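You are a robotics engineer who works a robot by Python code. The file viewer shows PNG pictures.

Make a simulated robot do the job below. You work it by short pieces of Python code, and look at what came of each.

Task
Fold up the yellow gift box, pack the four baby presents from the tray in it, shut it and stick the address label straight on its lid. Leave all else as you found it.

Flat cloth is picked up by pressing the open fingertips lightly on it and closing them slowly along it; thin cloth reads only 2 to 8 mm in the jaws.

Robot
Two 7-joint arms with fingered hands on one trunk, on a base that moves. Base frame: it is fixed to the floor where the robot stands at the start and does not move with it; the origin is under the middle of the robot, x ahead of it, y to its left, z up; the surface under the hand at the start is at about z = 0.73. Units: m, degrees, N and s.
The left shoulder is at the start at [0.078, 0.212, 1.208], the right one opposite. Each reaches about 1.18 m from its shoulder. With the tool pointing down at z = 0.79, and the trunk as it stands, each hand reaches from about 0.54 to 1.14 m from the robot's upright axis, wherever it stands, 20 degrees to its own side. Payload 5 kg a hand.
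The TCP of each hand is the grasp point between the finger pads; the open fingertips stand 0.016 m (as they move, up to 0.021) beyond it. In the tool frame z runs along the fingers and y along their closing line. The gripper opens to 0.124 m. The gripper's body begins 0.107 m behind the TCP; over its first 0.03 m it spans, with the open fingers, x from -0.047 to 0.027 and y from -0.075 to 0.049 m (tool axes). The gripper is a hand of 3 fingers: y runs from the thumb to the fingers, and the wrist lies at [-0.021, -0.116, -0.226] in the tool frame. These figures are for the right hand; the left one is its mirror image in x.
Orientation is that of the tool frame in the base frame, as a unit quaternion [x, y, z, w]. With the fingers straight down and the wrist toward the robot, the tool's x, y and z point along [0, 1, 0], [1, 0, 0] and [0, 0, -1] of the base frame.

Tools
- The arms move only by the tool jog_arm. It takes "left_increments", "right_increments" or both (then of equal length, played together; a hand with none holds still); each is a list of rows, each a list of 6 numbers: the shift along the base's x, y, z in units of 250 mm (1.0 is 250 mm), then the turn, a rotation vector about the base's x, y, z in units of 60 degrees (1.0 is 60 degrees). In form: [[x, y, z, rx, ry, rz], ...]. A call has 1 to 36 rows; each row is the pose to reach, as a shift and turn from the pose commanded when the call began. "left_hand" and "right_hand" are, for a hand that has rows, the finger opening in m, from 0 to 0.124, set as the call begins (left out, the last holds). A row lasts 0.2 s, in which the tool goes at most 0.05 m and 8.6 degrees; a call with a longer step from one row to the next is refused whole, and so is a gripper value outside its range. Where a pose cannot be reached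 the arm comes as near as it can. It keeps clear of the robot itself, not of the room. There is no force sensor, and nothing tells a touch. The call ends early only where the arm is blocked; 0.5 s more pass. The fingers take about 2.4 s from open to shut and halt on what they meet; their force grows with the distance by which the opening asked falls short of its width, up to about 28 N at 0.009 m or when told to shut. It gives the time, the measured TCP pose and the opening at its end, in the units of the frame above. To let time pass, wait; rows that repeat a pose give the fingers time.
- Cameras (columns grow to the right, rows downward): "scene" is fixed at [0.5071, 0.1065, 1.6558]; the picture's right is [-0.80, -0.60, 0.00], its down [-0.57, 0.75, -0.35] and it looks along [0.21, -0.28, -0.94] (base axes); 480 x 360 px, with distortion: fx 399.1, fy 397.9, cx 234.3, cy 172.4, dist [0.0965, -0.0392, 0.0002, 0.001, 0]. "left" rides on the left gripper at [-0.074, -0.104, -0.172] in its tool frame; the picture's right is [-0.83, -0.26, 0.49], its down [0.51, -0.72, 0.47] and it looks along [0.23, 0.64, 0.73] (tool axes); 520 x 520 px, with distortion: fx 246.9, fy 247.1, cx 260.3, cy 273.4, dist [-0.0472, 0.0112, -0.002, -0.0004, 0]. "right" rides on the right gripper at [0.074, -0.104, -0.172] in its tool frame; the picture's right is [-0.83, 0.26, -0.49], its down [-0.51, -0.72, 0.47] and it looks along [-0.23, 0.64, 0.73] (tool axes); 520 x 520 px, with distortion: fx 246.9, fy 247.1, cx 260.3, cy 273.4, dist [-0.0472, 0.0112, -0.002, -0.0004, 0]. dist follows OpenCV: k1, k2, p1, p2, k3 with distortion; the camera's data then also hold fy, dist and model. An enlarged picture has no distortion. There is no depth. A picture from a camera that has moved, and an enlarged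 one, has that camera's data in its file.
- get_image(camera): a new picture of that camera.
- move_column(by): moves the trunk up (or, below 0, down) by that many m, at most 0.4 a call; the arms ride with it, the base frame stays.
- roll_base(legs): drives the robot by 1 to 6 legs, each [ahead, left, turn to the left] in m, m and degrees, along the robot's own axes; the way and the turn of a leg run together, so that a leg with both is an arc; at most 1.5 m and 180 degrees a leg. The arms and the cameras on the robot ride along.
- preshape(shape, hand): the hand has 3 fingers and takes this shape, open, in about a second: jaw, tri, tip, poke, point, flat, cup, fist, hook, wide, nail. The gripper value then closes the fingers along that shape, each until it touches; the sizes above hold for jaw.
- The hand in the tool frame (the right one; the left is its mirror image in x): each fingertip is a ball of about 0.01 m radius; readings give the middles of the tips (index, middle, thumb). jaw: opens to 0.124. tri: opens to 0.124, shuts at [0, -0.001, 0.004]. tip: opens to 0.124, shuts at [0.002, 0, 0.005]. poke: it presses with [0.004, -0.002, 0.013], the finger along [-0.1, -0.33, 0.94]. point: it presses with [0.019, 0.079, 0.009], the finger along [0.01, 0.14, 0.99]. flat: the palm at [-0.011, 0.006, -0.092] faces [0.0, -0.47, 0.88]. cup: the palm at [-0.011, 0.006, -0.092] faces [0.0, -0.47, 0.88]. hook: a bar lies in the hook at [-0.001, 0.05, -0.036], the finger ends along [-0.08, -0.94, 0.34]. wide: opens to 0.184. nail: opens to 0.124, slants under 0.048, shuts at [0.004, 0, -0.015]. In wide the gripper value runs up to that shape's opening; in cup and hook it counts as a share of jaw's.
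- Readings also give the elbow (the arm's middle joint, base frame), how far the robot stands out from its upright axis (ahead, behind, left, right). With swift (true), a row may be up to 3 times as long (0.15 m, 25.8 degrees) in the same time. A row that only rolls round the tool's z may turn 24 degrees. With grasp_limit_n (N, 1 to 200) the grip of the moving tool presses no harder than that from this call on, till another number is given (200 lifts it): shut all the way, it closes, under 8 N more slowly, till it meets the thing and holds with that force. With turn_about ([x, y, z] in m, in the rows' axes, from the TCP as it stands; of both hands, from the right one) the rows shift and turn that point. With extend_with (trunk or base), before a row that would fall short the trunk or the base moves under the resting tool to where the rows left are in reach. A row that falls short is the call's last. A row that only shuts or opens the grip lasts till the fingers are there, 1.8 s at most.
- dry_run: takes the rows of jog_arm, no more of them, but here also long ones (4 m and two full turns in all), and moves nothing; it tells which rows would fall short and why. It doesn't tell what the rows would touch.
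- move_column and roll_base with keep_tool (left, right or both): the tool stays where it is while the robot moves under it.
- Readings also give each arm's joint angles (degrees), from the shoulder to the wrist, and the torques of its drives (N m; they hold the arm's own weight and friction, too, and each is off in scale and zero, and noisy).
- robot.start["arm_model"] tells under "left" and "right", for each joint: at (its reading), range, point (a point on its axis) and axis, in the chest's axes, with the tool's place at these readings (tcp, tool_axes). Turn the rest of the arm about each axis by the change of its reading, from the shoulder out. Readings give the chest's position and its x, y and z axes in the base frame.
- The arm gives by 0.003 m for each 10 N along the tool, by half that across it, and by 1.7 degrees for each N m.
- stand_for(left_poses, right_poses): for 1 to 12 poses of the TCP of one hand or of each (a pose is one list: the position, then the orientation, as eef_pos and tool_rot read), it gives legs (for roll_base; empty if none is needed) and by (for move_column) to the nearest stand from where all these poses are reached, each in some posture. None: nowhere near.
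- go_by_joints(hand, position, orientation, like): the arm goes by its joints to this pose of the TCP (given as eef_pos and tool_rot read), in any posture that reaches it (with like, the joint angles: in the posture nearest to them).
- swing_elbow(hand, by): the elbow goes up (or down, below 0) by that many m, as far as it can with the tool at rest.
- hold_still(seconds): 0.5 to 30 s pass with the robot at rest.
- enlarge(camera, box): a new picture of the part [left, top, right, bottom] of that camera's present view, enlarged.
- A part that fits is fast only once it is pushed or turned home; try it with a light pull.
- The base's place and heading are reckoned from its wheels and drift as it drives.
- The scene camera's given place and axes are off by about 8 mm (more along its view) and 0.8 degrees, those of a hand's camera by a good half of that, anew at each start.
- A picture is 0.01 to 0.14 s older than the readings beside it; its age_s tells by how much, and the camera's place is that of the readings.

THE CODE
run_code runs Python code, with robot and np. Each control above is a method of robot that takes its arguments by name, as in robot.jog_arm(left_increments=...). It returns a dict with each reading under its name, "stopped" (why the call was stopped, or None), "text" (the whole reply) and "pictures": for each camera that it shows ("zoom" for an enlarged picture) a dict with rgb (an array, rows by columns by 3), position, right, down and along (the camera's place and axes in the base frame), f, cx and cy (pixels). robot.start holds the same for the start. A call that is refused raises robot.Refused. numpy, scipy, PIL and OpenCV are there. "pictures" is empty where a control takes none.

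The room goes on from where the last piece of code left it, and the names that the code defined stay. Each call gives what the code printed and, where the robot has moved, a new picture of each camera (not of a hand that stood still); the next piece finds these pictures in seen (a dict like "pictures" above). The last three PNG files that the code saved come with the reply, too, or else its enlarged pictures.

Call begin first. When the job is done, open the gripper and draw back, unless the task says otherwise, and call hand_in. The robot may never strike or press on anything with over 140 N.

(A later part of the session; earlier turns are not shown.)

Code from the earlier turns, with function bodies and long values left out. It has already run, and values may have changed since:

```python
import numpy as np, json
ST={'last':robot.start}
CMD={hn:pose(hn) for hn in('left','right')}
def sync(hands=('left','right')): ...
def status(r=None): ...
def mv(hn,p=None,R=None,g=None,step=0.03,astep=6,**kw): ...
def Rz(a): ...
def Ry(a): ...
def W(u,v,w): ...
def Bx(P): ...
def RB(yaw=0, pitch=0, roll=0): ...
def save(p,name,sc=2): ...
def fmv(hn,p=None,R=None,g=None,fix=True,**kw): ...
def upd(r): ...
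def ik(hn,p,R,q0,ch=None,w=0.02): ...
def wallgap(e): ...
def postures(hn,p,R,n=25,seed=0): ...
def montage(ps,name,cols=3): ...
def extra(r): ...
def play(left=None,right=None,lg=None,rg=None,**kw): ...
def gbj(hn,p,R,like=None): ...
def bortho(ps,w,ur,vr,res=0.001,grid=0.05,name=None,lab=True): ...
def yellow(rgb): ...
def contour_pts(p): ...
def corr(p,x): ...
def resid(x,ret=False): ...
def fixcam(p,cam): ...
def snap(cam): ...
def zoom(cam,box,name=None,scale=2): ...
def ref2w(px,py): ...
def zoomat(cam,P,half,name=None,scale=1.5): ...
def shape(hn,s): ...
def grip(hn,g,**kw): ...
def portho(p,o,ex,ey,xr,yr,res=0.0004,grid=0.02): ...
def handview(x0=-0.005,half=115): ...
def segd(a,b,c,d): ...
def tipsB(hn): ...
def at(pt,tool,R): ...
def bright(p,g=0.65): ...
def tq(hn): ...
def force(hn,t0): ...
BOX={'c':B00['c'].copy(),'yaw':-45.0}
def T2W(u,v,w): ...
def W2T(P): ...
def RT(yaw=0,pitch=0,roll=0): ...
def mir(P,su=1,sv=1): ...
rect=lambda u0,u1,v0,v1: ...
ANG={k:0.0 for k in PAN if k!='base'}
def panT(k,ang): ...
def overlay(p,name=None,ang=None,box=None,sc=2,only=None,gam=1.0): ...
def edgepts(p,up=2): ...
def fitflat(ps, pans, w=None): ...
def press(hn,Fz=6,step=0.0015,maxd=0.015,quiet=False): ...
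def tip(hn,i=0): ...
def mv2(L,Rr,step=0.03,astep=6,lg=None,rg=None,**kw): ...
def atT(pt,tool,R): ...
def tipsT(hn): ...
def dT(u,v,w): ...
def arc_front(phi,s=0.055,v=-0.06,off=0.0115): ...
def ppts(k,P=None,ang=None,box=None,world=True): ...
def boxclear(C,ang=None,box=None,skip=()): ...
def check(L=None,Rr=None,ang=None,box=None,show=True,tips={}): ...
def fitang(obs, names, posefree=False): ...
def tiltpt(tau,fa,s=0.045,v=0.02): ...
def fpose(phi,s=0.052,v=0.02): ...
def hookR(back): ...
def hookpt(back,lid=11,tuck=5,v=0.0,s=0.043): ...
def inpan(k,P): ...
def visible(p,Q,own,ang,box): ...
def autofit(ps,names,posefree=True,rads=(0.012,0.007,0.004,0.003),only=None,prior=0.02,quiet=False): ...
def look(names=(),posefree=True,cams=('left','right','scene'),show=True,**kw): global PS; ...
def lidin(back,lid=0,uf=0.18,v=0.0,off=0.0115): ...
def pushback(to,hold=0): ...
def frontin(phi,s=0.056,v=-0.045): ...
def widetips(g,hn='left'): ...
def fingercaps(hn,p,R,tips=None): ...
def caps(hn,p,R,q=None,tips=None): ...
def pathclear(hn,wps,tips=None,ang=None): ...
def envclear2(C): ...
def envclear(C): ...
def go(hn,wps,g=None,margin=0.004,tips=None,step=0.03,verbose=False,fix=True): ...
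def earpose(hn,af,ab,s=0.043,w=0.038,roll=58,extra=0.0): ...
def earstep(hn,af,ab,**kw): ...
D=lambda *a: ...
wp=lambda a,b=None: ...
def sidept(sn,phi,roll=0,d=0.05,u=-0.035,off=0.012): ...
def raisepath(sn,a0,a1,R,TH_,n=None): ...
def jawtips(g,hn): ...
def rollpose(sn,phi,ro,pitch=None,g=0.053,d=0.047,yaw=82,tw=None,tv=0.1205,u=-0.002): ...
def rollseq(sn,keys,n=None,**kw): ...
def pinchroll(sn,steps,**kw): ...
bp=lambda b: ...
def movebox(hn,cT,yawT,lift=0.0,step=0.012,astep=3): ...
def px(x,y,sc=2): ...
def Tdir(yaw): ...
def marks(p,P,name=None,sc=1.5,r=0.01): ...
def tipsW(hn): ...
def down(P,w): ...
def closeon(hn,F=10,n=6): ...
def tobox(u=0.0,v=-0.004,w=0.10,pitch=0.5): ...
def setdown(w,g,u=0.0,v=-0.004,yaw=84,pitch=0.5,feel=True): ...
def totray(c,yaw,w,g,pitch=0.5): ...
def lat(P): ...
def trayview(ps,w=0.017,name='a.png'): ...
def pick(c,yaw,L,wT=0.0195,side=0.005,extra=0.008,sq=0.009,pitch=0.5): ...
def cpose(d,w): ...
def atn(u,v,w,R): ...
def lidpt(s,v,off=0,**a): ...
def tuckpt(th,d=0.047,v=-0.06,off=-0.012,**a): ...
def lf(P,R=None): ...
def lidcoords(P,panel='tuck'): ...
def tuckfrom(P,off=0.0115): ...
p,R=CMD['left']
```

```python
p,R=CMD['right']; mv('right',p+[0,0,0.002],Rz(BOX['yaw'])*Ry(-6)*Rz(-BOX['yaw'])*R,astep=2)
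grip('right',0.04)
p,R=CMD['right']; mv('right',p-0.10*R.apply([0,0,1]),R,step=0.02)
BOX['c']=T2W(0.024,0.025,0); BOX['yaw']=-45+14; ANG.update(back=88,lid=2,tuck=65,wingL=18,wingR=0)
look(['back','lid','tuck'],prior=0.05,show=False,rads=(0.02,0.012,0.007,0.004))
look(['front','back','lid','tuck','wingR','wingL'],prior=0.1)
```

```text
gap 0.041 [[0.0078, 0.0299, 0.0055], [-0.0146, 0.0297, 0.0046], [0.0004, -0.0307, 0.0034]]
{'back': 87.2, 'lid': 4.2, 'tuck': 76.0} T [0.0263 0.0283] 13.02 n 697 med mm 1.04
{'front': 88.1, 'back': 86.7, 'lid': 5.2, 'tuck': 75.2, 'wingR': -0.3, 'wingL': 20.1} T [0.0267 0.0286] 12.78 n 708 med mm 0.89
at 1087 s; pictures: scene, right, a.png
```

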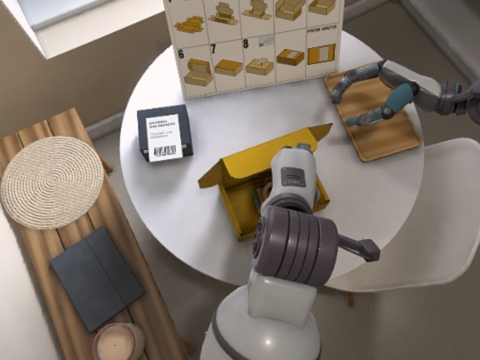

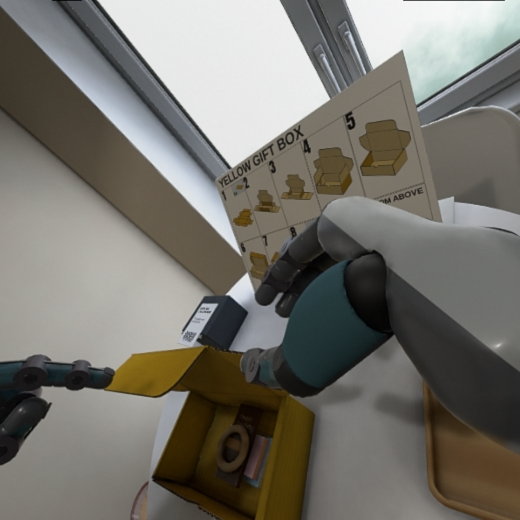

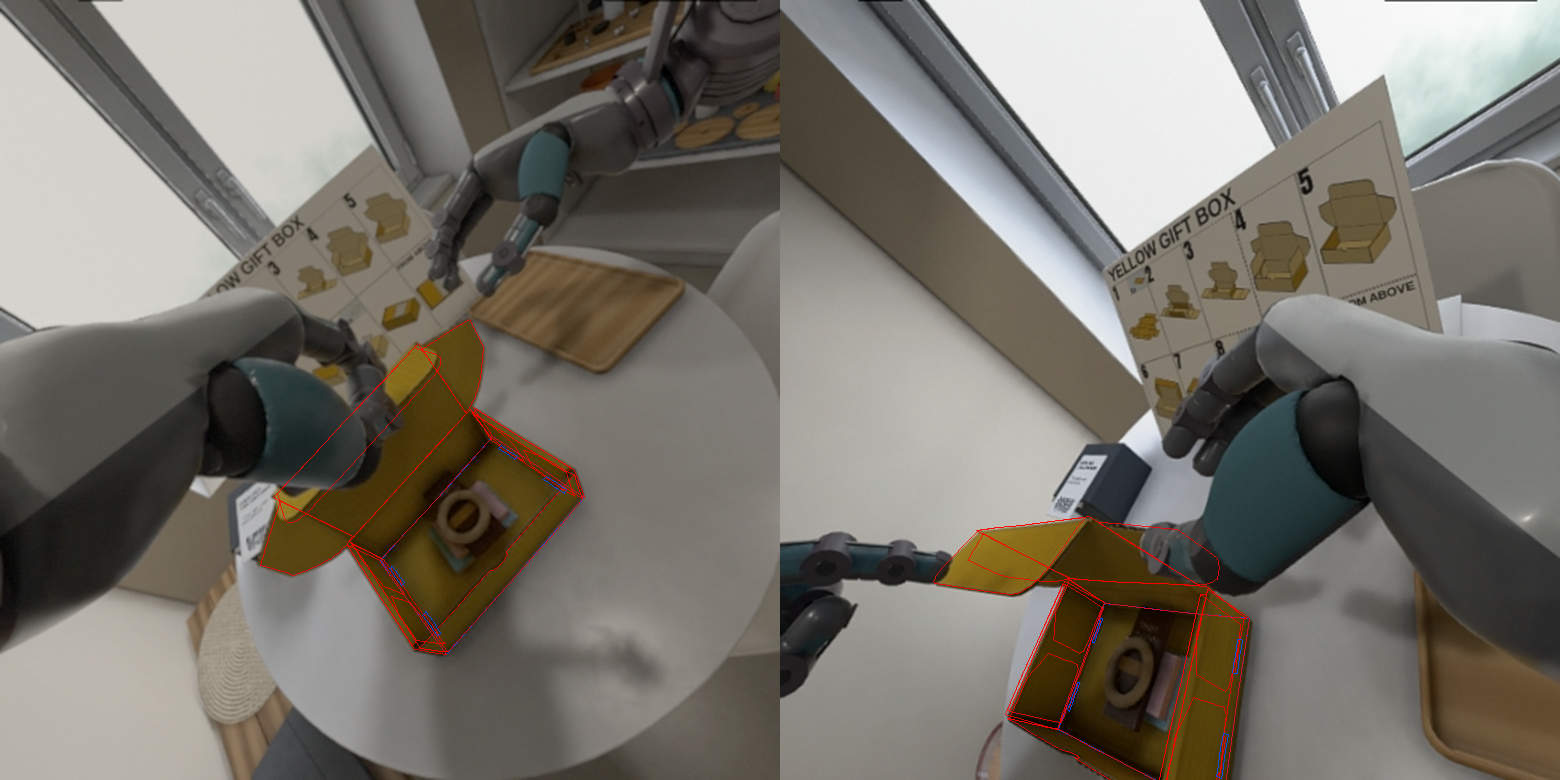

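```python
go('left',[lf(W(-0.10,0.06,0.27),RB(-15,10))],verbose=True)
shape('left','jaw'); sync(['left']); grip('left',0.02)
HW=[(W(-0.11,0.066,0.13),RB(-5,22)),(W(-0.025,0.064,0.097),RB(-5,22)),(W(-0.012,0.063,0.065),RB(-5,12)),(W(-0.005,0.062,0.04),RB(-5,3)),(W(-0.004,0.062,0.022),RB(-5,0))]
print(pathclear('left',HW))
for p,R in HW: check(L=(p,R))
```

```text
left box (0.035, 'index', 'tuck', 0) env (0.095, 'fore', 'wall') hands (np.float64(0.139), 'index', 'thumb') ikerr 0.0 n 10
jaw [[-0.0093, 0.0706, 0.0035], [0.0156, 0.0616, 0.0042], [-0.0021, -0.0672, 0.0043]] 0.1131 None
gap 0.0202 [[-0.0085, 0.0199, 0.0047], [0.0149, 0.0202, 0.0049], [0.0, -0.0207, 0.0044]]
((-0.001, 'palm', 'tuck', 18), (0.005, 'middle', 'table'), (np.float64(0.199), 'palm', 'thumb'), np.float64(0.00019720083903902405), 24)
  left q=[44, 43, -16, 124, 25, -63, 28] elbz=0.86 env 0.160 fore/wall box [(0.067, 'middle0', 'tuck'), (0.081, 'index0', 'tuck')]
  right env 0.141 wrist/chair box [(0.085, 'thumb0', 'wingR'), (0.087, 'index0', 'wingR')] | hands 0.237 ('index0', 'thumb')
  left q=[52, 37, -21, 110, 24, -58, 24] elbz=0.85 env 0.176 fore/table box [(0.012, 'middle0', 'tuck'), (0.013, 'palm', 'tuck')]
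  right env 0.141 wrist/chair box [(0.085, 'thumb0', 'wingR'), (0.087, 'index0', 'wingR')] | hands 0.209 ('index0', 'thumb')
  left q=[58, 37, -26, 103, 29, -65, 22] elbz=0.86 env 0.148 palm/table box [(0.001, 'palm', 'tuck'), (0.018, 'middle0', 'lid')]
  right env 0.141 wrist/chair box [(0.085, 'thumb0', 'wingR'), (0.087, 'index0', 'wingR')] | hands 0.202 ('palm', 'thumb')
  left q=[64, 35, -29, 97, 33, -71, 20] elbz=0.87 env 0.120 palm/table box [(0.005, 'middle0', 'lid'), (0.014, 'thumb0', 'front')]
  right env 0.141 wrist/chair box [(0.085, 'thumb0', 'wingR'), (0.087, 'index0', 'wingR')] | hands 0.199 ('palm', 'thumb')
  left q=[64, 34, -31, 94, 34, -72, 20] elbz=0.87 env 0.101 palm/table box [(0.002, 'middle0', 'back'), (0.007, 'thumb0', 'front')]
  right env 0.141 wrist/chair box [(0.085, 'thumb0', 'wingR'), (0.087, 'index0', 'wingR')] | hands 0.201 ('cam', 'thumb')
at 1093 s; pictures: scene, left
```

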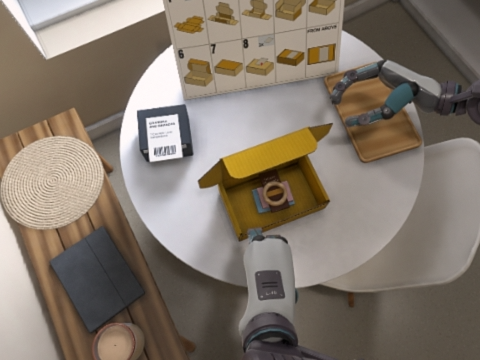

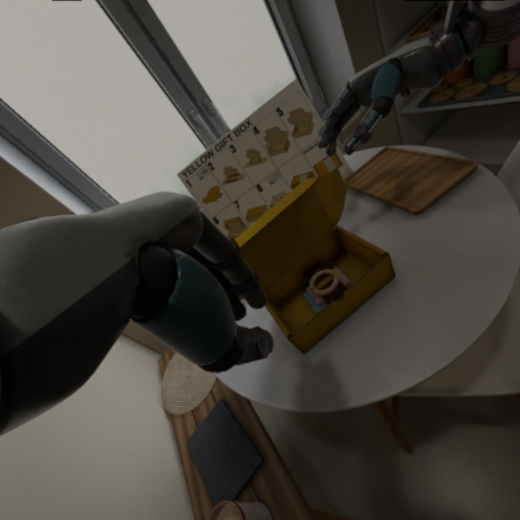

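```python
HW[2]=(W(-0.014,0.063,0.06),RB(-5,14))
go('left',HW,margin=-0.002,step=0.015)
tL=press('left',10); p,R=CMD['left']; mv('left',p-[0,0,0.002],R); print(force('left',tL))
look(['front','back','lid','tuck','wingR','wingL'],prior=0.1)
shape('right','point'); sync(['right']); PR=np.array([0.0195,0.079,0.0])
def wingpt(sn,ph,d=0.045,s=0.08,off=-0.0115,**a):
    sv=1 if sn=='L' else -1; b=dict(ANG); b.update(a); b['wing'+sn]=ph
    return ppts('wing'+sn,[(0.135+s,sv*(0.0975+d),off)],b)[0],b
def wingfrom(sn,P,off=0.0115):
    sv=1 if sn=='L' else -1; b=dict(ANG); b['wing'+sn]=0
    o,a,n,s_=ppts('wing'+sn,[(0.135,sv*0.0975,0),(0.135,sv*0.1075,0),(0.135,sv*0.0975,0.01),(0.145,sv*0.0975,0)],b)
    x=(P-o)@(a-o)/0.01; y=(P-o)@(n-o)/0.01; r=np.hypot(x,y)
    return round(float(np.degrees(np.arctan2(y,x)+np.arcsin(off/r))),1),round(float(np.sqrt(r*r-off*off)),4),round(float((P-o)@(s_-o)/0.01),4)
Rw=RB(80,38)
def rf(P,R=None): R=R or Rw; return (np.array(P)-R.apply(PR),R)
for ph in (-15,0,45,90,135):
    P,b=wingpt('R',ph); print(ph,Bx(P).round(3)); check(Rr=rf(P),ang=b)
```

```text
press left [(0.0175, 0.0009, -2.0), (0.016, 0.0024, 1.3), (0.0145, 0.0037, 1.6), (0.013, 0.0047, 5.6)] tips w [0.0131 0.0134 0.0146]
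[ 2.2  0.6 10.6]
{'front': 90.3, 'back': 88.1, 'lid': 3.3, 'tuck': 75.5, 'wingR': 0.7, 'wingL': 17.8} T [0.0277 0.0279] 12.43 n 573 med mm 1.01
point [[0.0187, 0.0816, -0.0021], [-0.0137, -0.0099, -0.0635], [0.0239, 0.0399, -0.0331]] 0.0001 None
-15 [ 0.09  -0.138  0.15 ]
  left env 0.090 palm/table box [(0.001, 'middle0', 'back'), (0.001, 'thumb0', 'front')]
  right q=[84, 24, -47, 58, 120, -57, -78] elbz=0.95 env 0.055 fore/chair box [(0.016, 'index0', 'wingR'), (0.042, 'middle0', 'wingR')] | hands 0.169 ('palm', 'index')
0 [ 0.079 -0.143  0.15 ]
  left env 0.090 palm/table box [(0.001, 'middle0', 'back'), (0.001, 'thumb0', 'front')]
  right q=[83, 26, -47, 61, 120, -56, -77] elbz=0.94 env 0.052 fore/chair box [(0.019, 'index0', 'wingR'), (0.046, 'middle0', 'wingR')] | hands 0.170 ('palm', 'index')
45 [ 0.044 -0.137  0.149]
  left env 0.090 palm/table box [(0.001, 'middle0', 'back'), (0.001, 'thumb0', 'front')]
  right q=[80, 29, -47, 70, 119, -53, -73] elbz=0.93 env 0.049 fore/chair box [(0.03, 'index0', 'wingR'), (0.059, 'middle0', 'wingR')] | hands 0.158 ('palm', 'index')
90 [ 0.022 -0.109  0.149]
  left env 0.090 palm/table box [(0.001, 'middle0', 'back'), (0.001, 'thumb0', 'front')]
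  right q=[79, 29, -49, 74, 117, -49, -70] elbz=0.93 env 0.046 fore/chair box [(0.035, 'index0', 'wingR'), (0.059, 'middle0', 'wingR')] | hands 0.129 ('palm', 'index')
135 [ 0.027 -0.074  0.149]
  left env 0.090 palm/table box [(0.001, 'middle0', 'back'), (0.001, 'thumb0', 'front')]
  right q=[80, 26, -51, 72, 115, -47, -69] elbz=0.93 env 0.046 fore/chair box [(0.007, 'index0', 'tuck'), (0.027, 'middle0', 'wingR')] | hands 0.095 ('palm', 'index')
at 1104 s; pictures: scene, right, left, a.png
```

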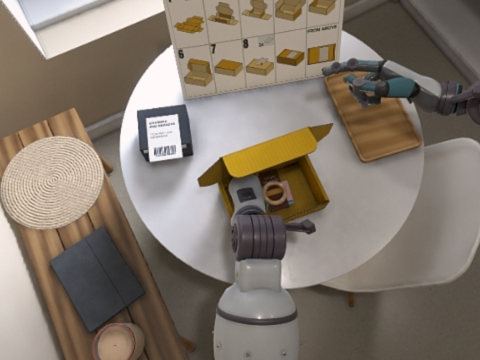

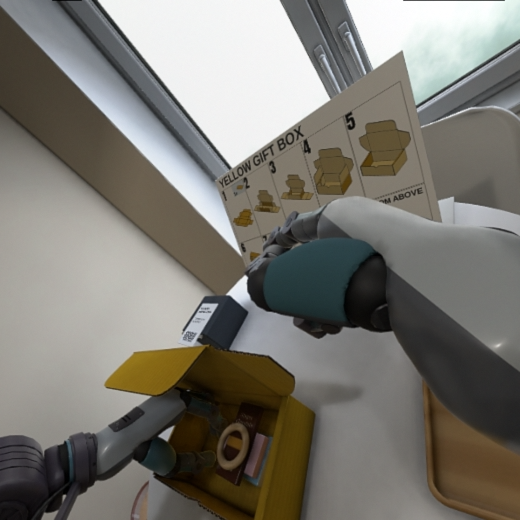

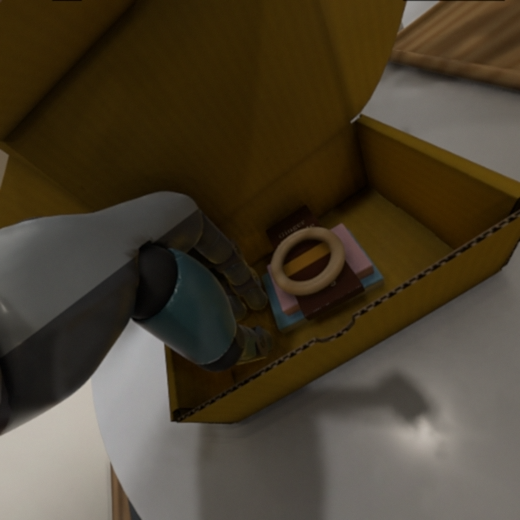

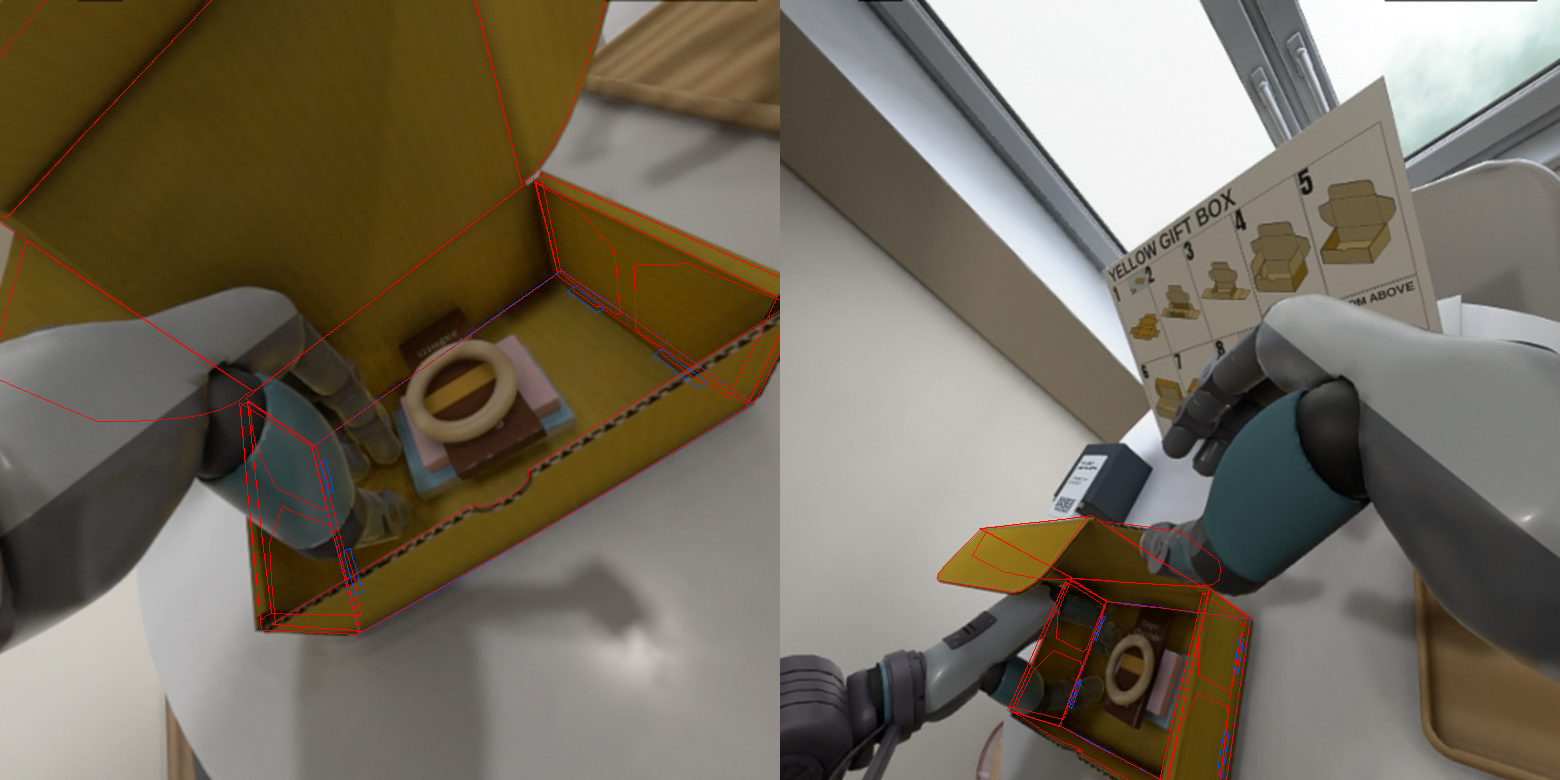

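```python
p,R=CMD['left']; mv('left',p-[0,0,0.002],R); print(force('left',tL))
Rw=RB(72,36)
go('right',[rf(W(0.10,-0.21,0.18)),rf(wingpt('R',-18)[0])],verbose=True)
status(); print(ST['last']['right_fingertips'])
play(right=[rf(wingpt('R',ph)[0]) for ph in np.arange(-10,61,7)])
ANG['wingR']=50
look(['back','lid','wingR'],prior=0.1); print(wingfrom('R',tipsW('right')[0]),force('left',tL))
```

```text
[ 2.1  0.8 12.4]
right box (0.011, 'index', 'wingR', 22) env (0.063, 'fore', 'chair') hands (np.float64(0.17), 'index', 'palm') ikerr 0.0001 n 23
left [ 0.648  -0.1116  0.7495] err [ 0.0007 -0.0027  0.009 ] aerr [-0.2  0.2 -0.1] gap 0.0215 q [63.4, 32.5, -28.3, 93.1, 32.6, -72.2, 17.6] elb [0.3035 0.3144 0.8657] wallgap 0.398
right [ 0.5842 -0.3862  0.8336] err [-0.0007 -0.0011 -0.002 ] aerr [-0.1  0.2  0.1] gap 0.119 q [83.4, 29.4, -52.4, 68.3, 116.5, -44.3, -67.5] elb [-0.0204 -0.51    0.9485] wallgap 1.281
t 1110.2 stopped None
[[0.0189, 0.0763, -0.0002], [-0.0139, -0.0098, -0.0703], [0.0236, 0.0368, -0.0328]]
{'back': 92.6, 'lid': 9.7, 'wingR': 27.3} T [0.0297 0.0295] 11.52 n 597 med mm 0.78
(34.9, 0.0384, 0.0815) [-0.1  0.8 13. ]
at 1113 s; pictures: scene, right, a.png
```

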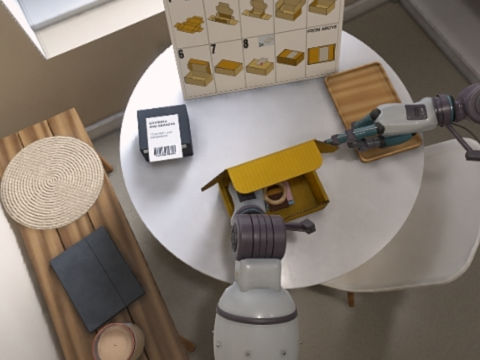

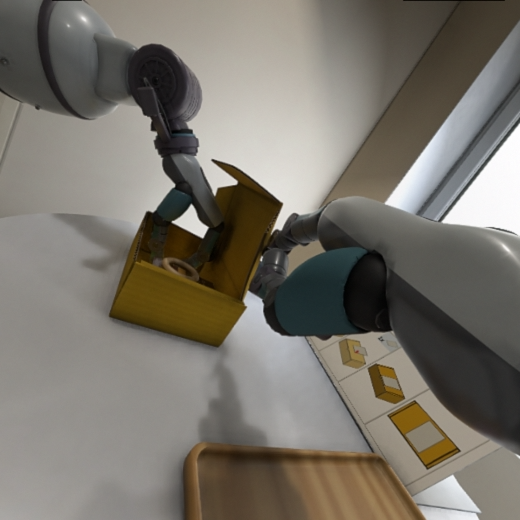

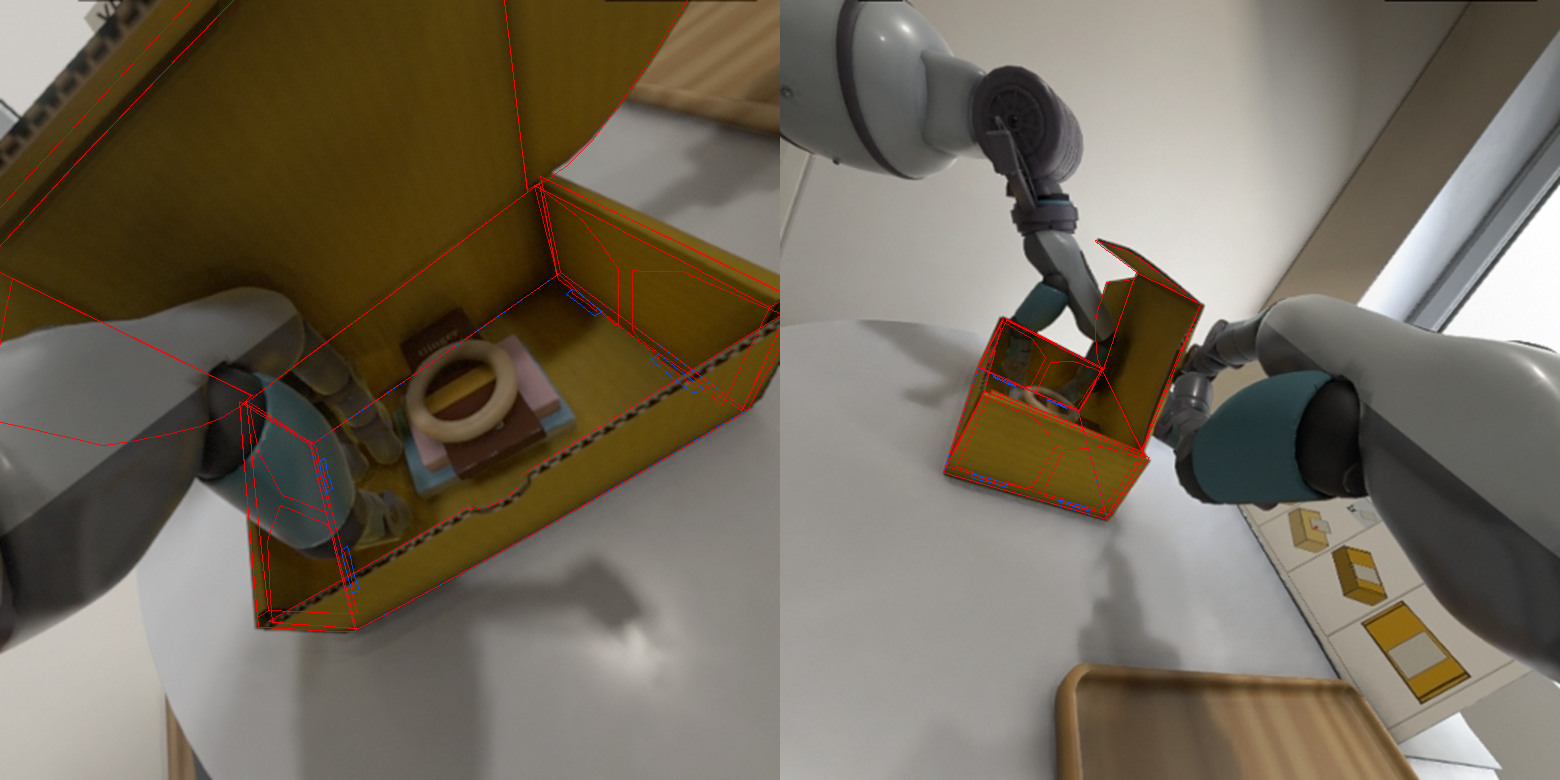

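```python
def wingstep(sn,target,n=6,inc=14,d=0.045,s=0.08):
    hn='left' if sn=='L' else 'right'; f=lf if sn=='L' else rf
    for k in range(n):
        ph0=wingfrom(sn,tipsW(hn)[0])[0]; ph=min(ph0+inc,target+5)
        mv(hn,*f(wingpt(sn,ph,d=d,s=s)[0],Rw),step=0.006)
        ANG['wing'+sn]=wingfrom(sn,tipsW(hn)[0])[0]
        look(['back','lid','wing'+sn],prior=0.15,show=False); w=wingfrom(sn,tipsW(hn)[0]); print('   finger',w)
        if w[0]>=target-1: break
wingstep('R',88)
look([],posefree=False)
```

```text
{'back': 92.2, 'lid': 14.1, 'wingR': 30.3} T [0.0271 0.0279] 9.74 n 591 med mm 0.79
   finger (35.1, 0.0373, 0.0795)
{'back': 94.0, 'lid': 12.6, 'wingR': 34.4} T [0.0255 0.0277] 8.73 n 582 med mm 0.8
   finger (39.0, 0.0409, 0.0777)
{'back': 93.7, 'lid': 13.2, 'wingR': 41.3} T [0.0237 0.0268] 7.27 n 583 med mm 0.7
   finger (42.6, 0.0445, 0.0771)
{'back': 90.1, 'lid': 18.1, 'wingR': 47.3} T [0.0198 0.0249] 5.48 n 611 med mm 0.98
   finger (48.8, 0.0436, 0.08)
{'back': 91.8, 'lid': 15.1, 'wingR': 51.5} T [0.0169 0.0263] 3.02 n 608 med mm 0.76
   finger (53.5, 0.0427, 0.0764)
{'back': 90.9, 'lid': 16.3, 'wingR': 61.8} T [0.0163 0.0255] 1.98 n 591 med mm 0.83
   finger (63.8, 0.0437, 0.0784)
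at 1119 s; pictures: scene, right, a.png
```

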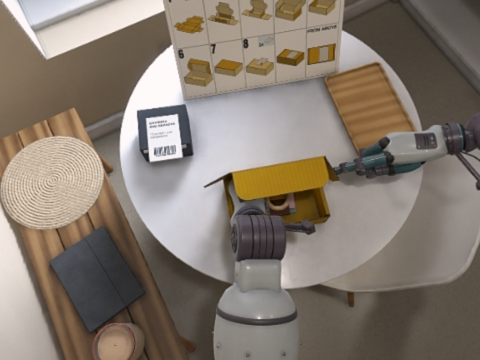

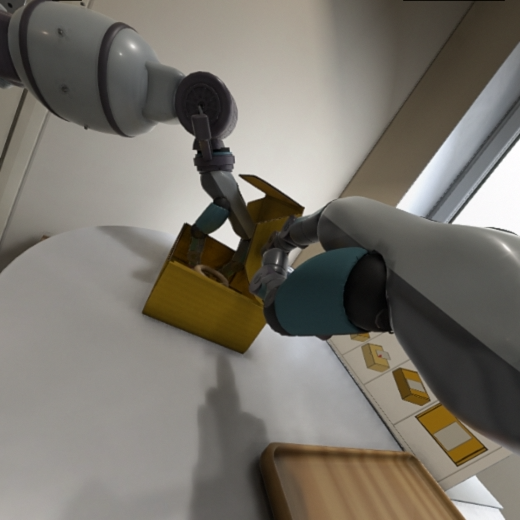

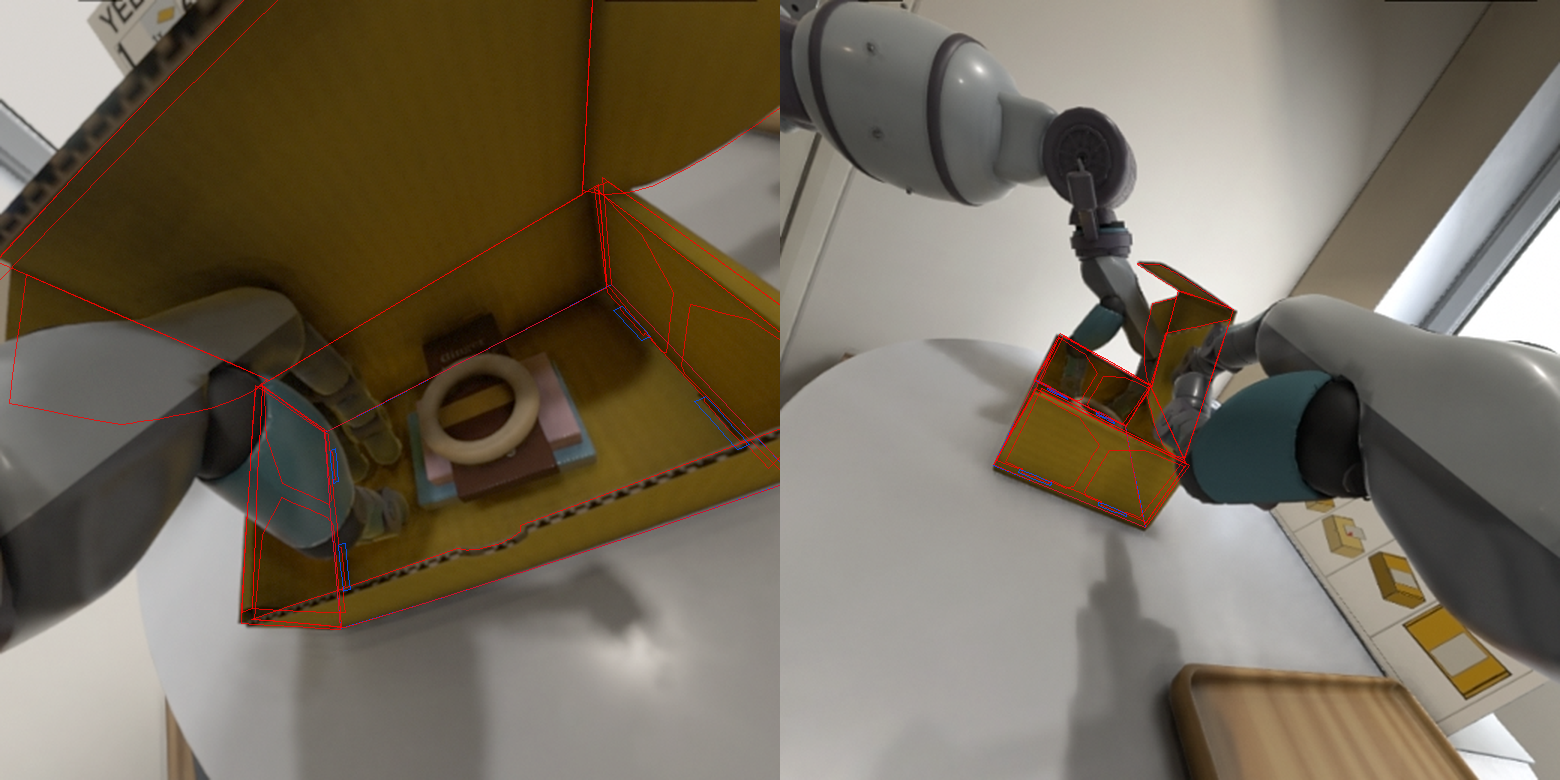

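```python
p,R=CMD['left']; mv('left',p-[0,0,0.003],R); print(force('left',tL))
wingstep('R',100,n=6,inc=15)
look([],posefree=False)
```

```text
[-0.4  1.8 18.7]
{'back': 93.2, 'lid': 9.6, 'wingR': 74.6} T [0.0155 0.026 ] 2.4 n 599 med mm 0.87
   finger (75.4, 0.049, 0.0752)
{'back': 93.2, 'lid': 6.4, 'wingR': 87.6} T [0.0163 0.0253] 2.37 n 597 med mm 0.77
   finger (88.9, 0.0505, 0.075)
{'back': 90.9, 'lid': 7.1, 'wingR': 98.1} T [0.0158 0.0256] 2.12 n 611 med mm 0.73
   finger (98.0, 0.05, 0.075)
{'back': 89.8, 'lid': 4.5, 'wingR': 100.0} T [0.016  0.0255] 2.08 n 647 med mm 0.96
   finger (100.1, 0.0504, 0.0748)
at 1124 s; pictures: scene, right, a.png
```

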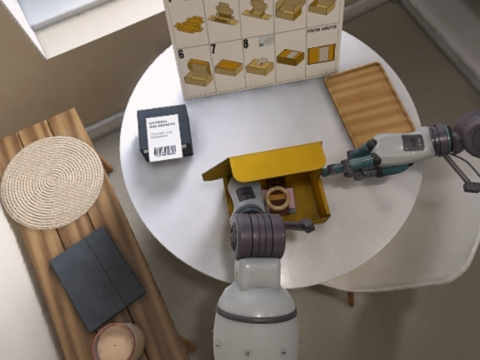

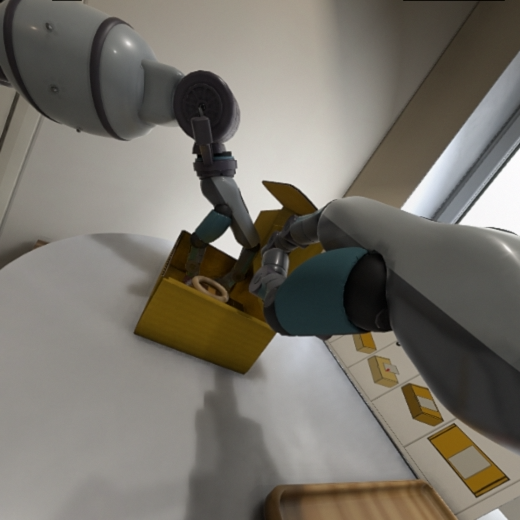

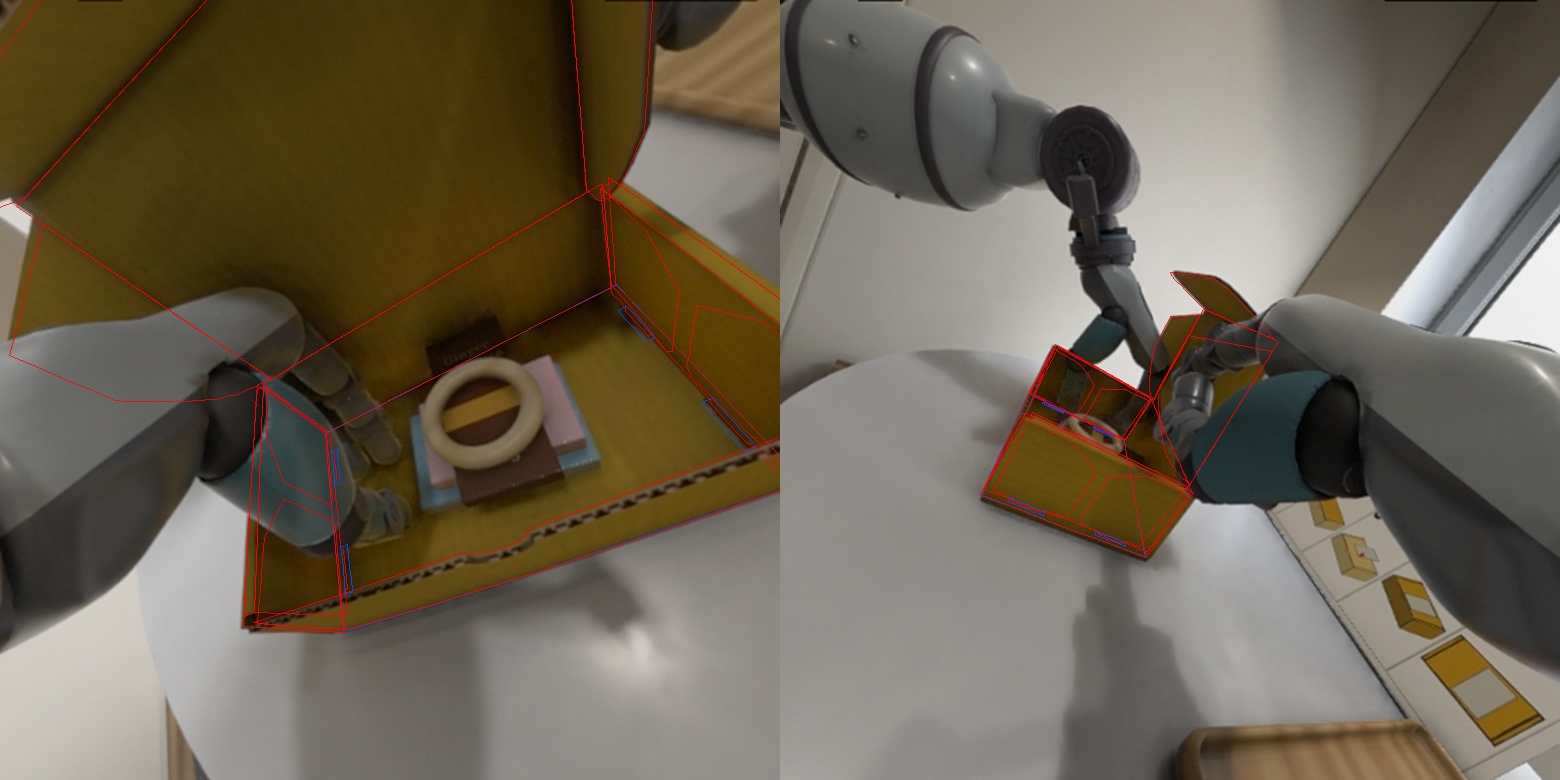

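```python
def wingover(sn,target,n=8,inc=11,d=0.044,s=0.08):
    hn='left' if sn=='L' else 'right'; f=lf if sn=='L' else rf
    for k in range(n):
        w=wingfrom(sn,tipsW(hn)[0]); ph=min(w[0]+inc,target+7); dd=min(d,w[1]) if w[1]<0.052 else d-0.003
        mv(hn,*f(wingpt(sn,ph,d=dd,s=s)[0],Rw),step=0.006)
        ANG['wing'+sn]=wingfrom(sn,tipsW(hn)[0])[0]
        look(['back','lid','wing'+sn],prior=0.15,show=False); w=wingfrom(sn,tipsW(hn)[0]); print('   finger',w)
        if ANG['wing'+sn]>=target-1 or w[1]>0.056 or ANG['back']<76: break
wingover('R',128)
look([],posefree=False)
```

```text
{'back': 89.2, 'lid': 0.8, 'wingR': 109.4} T [0.016  0.0253] 2.08 n 663 med mm 0.84
   finger (107.0, 0.049, 0.0743)
{'back': 87.9, 'lid': -1.8, 'wingR': 117.8} T [0.0161 0.0237] 2.26 n 664 med mm 0.73
   finger (114.4, 0.0505, 0.0743)
{'back': 83.3, 'lid': 0.2, 'wingR': 121.1} T [0.0161 0.0243] 2.18 n 682 med mm 0.9
   finger (118.1, 0.0492, 0.0757)
{'back': 83.2, 'lid': -3.0, 'wingR': 125.9} T [0.0165 0.0262] 2.21 n 686 med mm 1.02
   finger (122.9, 0.0468, 0.0748)
{'back': 84.8, 'lid': -7.8, 'wingR': 133.9} T [0.0162 0.0255] 2.21 n 680 med mm 0.88
   finger (133.9, 0.0435, 0.0764)
at 1129 s; pictures: scene, right, a.png
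```

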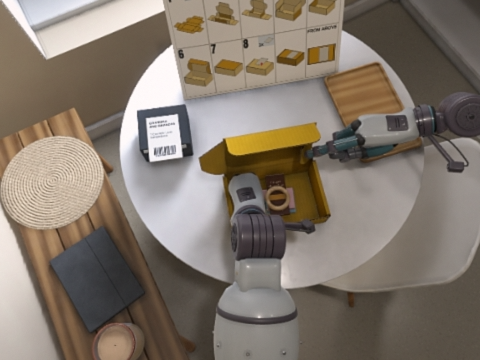

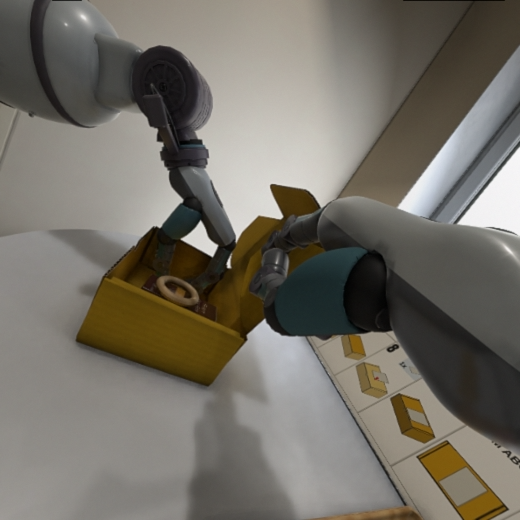

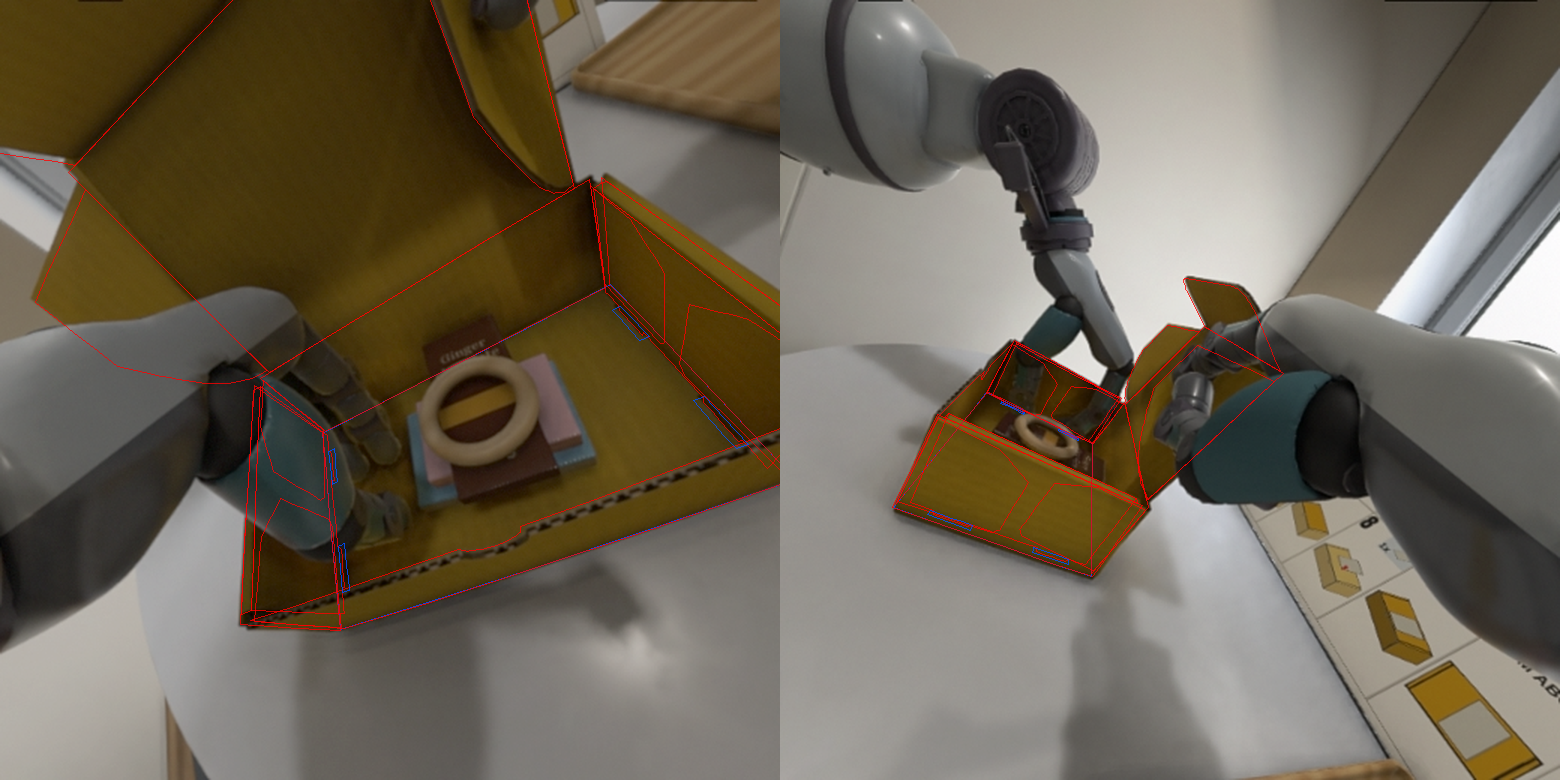

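```python
def wingrelease(sn):
    hn='left' if sn=='L' else 'right'; f=lf if sn=='L' else rf; sv=1 if sn=='L' else -1
    b0,l0,p0=ANG['back'],ANG['lid'],ANG['wing'+sn]
    play(**{hn:[f(wingpt(sn,p0+(78-p0)*t,back=b0+(87-b0)*min(1,2*t),lid=l0+(1-l0)*min(1,2*t),s=0.077)[0],Rw) for t in np.linspace(0.1,1,10)]})
    p,R=CMD[hn]; mv(hn,p+D(-0.01,sv*0.035,0.01),R)
    ANG.update({'back':86,'lid':1,'wing'+sn:97})
    look(['back','lid','wing'+sn],prior=0.1,show=False); look(['front','back','lid','tuck','wingL','wingR'],prior=0.1)
wingrelease('R')
```

```text
{'back': 83.7, 'lid': 0.2, 'wingR': 93.9} T [0.0164 0.0241] 2.25 n 663 med mm 0.76
{'front': 90.3, 'back': 83.1, 'lid': 1.4, 'tuck': 74.5, 'wingL': 16.6, 'wingR': 92.9} T [0.0164 0.0248] 2.33 n 686 med mm 0.8
at 1132 s; pictures: scene, right, a.png
```

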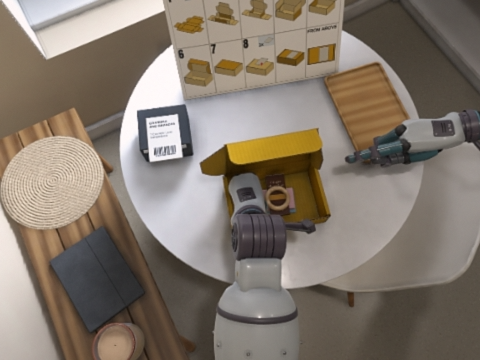

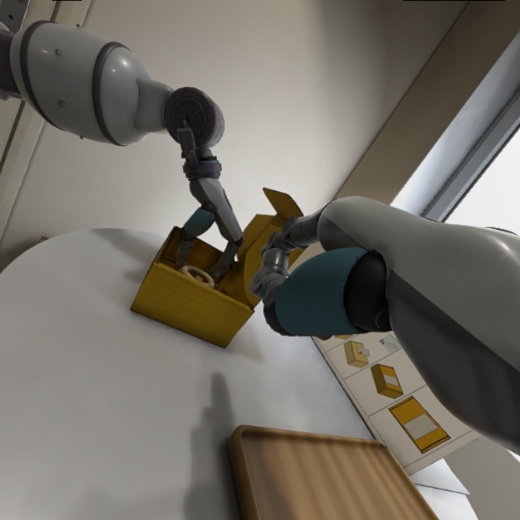

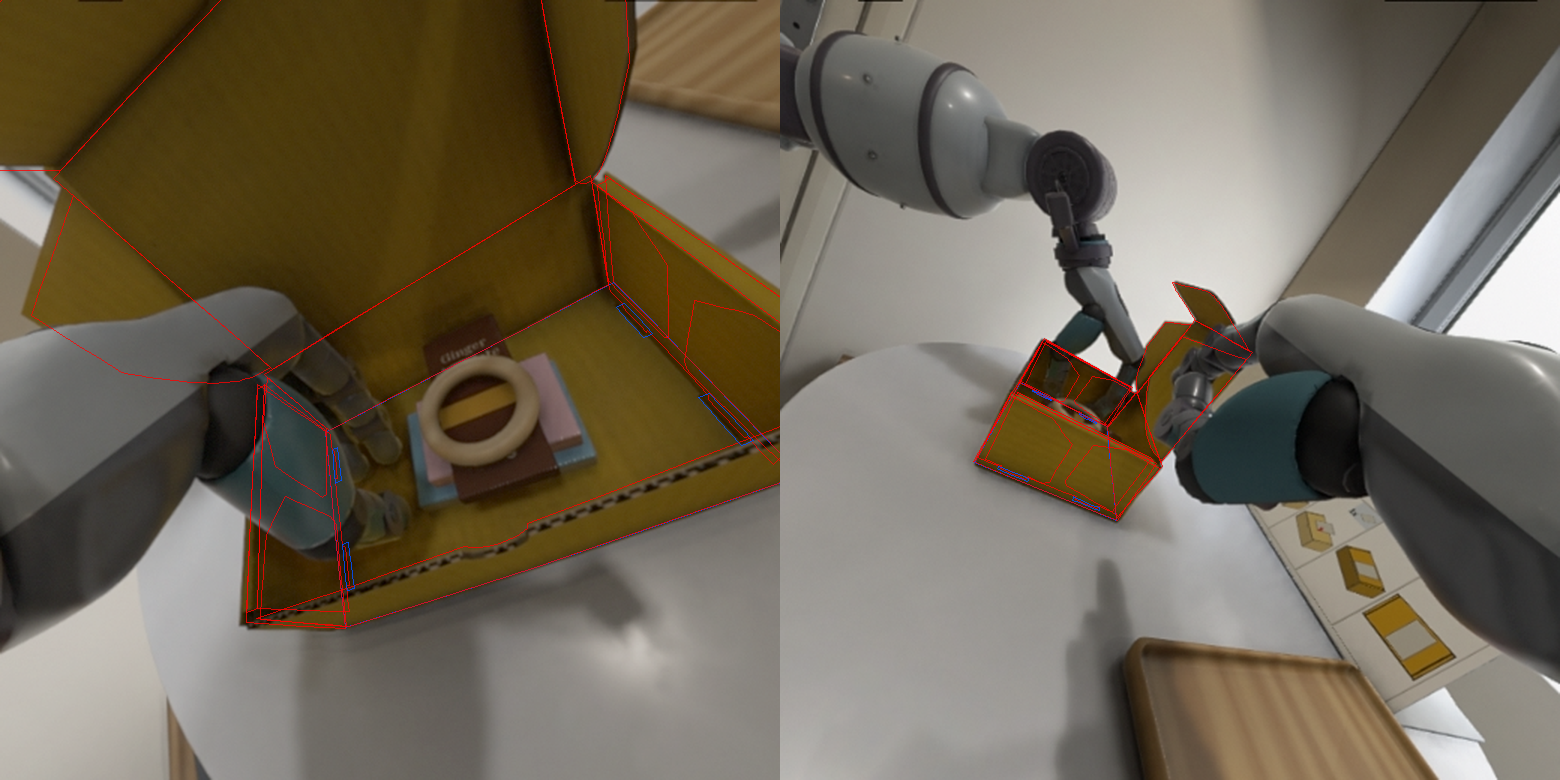

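```python
p,R=CMD['left']; mv('left',p+[0,0,0.02],R,step=0.005); sync(['left'])
q=Bx(CMD['left'][0]); print(q,tipsB('left').round(3)); y0=np.degrees(np.arctan2(*(R.apply([0,1,0])[[1,0]])))-BOX['yaw']; print(y0)
go('left',[(W(q[0]-0.002,q[1],0.04),RB(y0,3)),(W(-0.014,q[1],0.06),RB(y0,14)),(W(-0.025,q[1],0.099),RB(y0,22)),(W(-0.11,0.075,0.135),RB(y0,22))],margin=-0.005,verbose=True,step=0.015)
look(['front','back','lid','tuck','wingL','wingR'],prior=0.1,show=False)
zl=zoomat('left',W(0,0,0.03),100)
I1=bortho(bright(zl),0.015,(-0.08,0.08),(-0.12,0.12),res=0.0004,grid=0.02); I1.save('a.png')
```

```text
[-0.0043  0.0619  0.0266] [[ 0.018  0.055  0.021]
 [ 0.014  0.081  0.022]
 [-0.026  0.06   0.024]]
5.443873208038831
left box (0.005, 'thumb', 'front', 3) env (0.024, 'index', 'table') hands (np.float64(0.163), 'cam', 'index') ikerr 0.0 n 14
{'front': 90.7, 'back': 81.1, 'lid': 3.9, 'tuck': 73.3, 'wingL': 19.8, 'wingR': 92.1} T [0.0149 0.0249] 2.13 n 804 med mm 0.8
at 1137 s; pictures: scene, left, a.png
```

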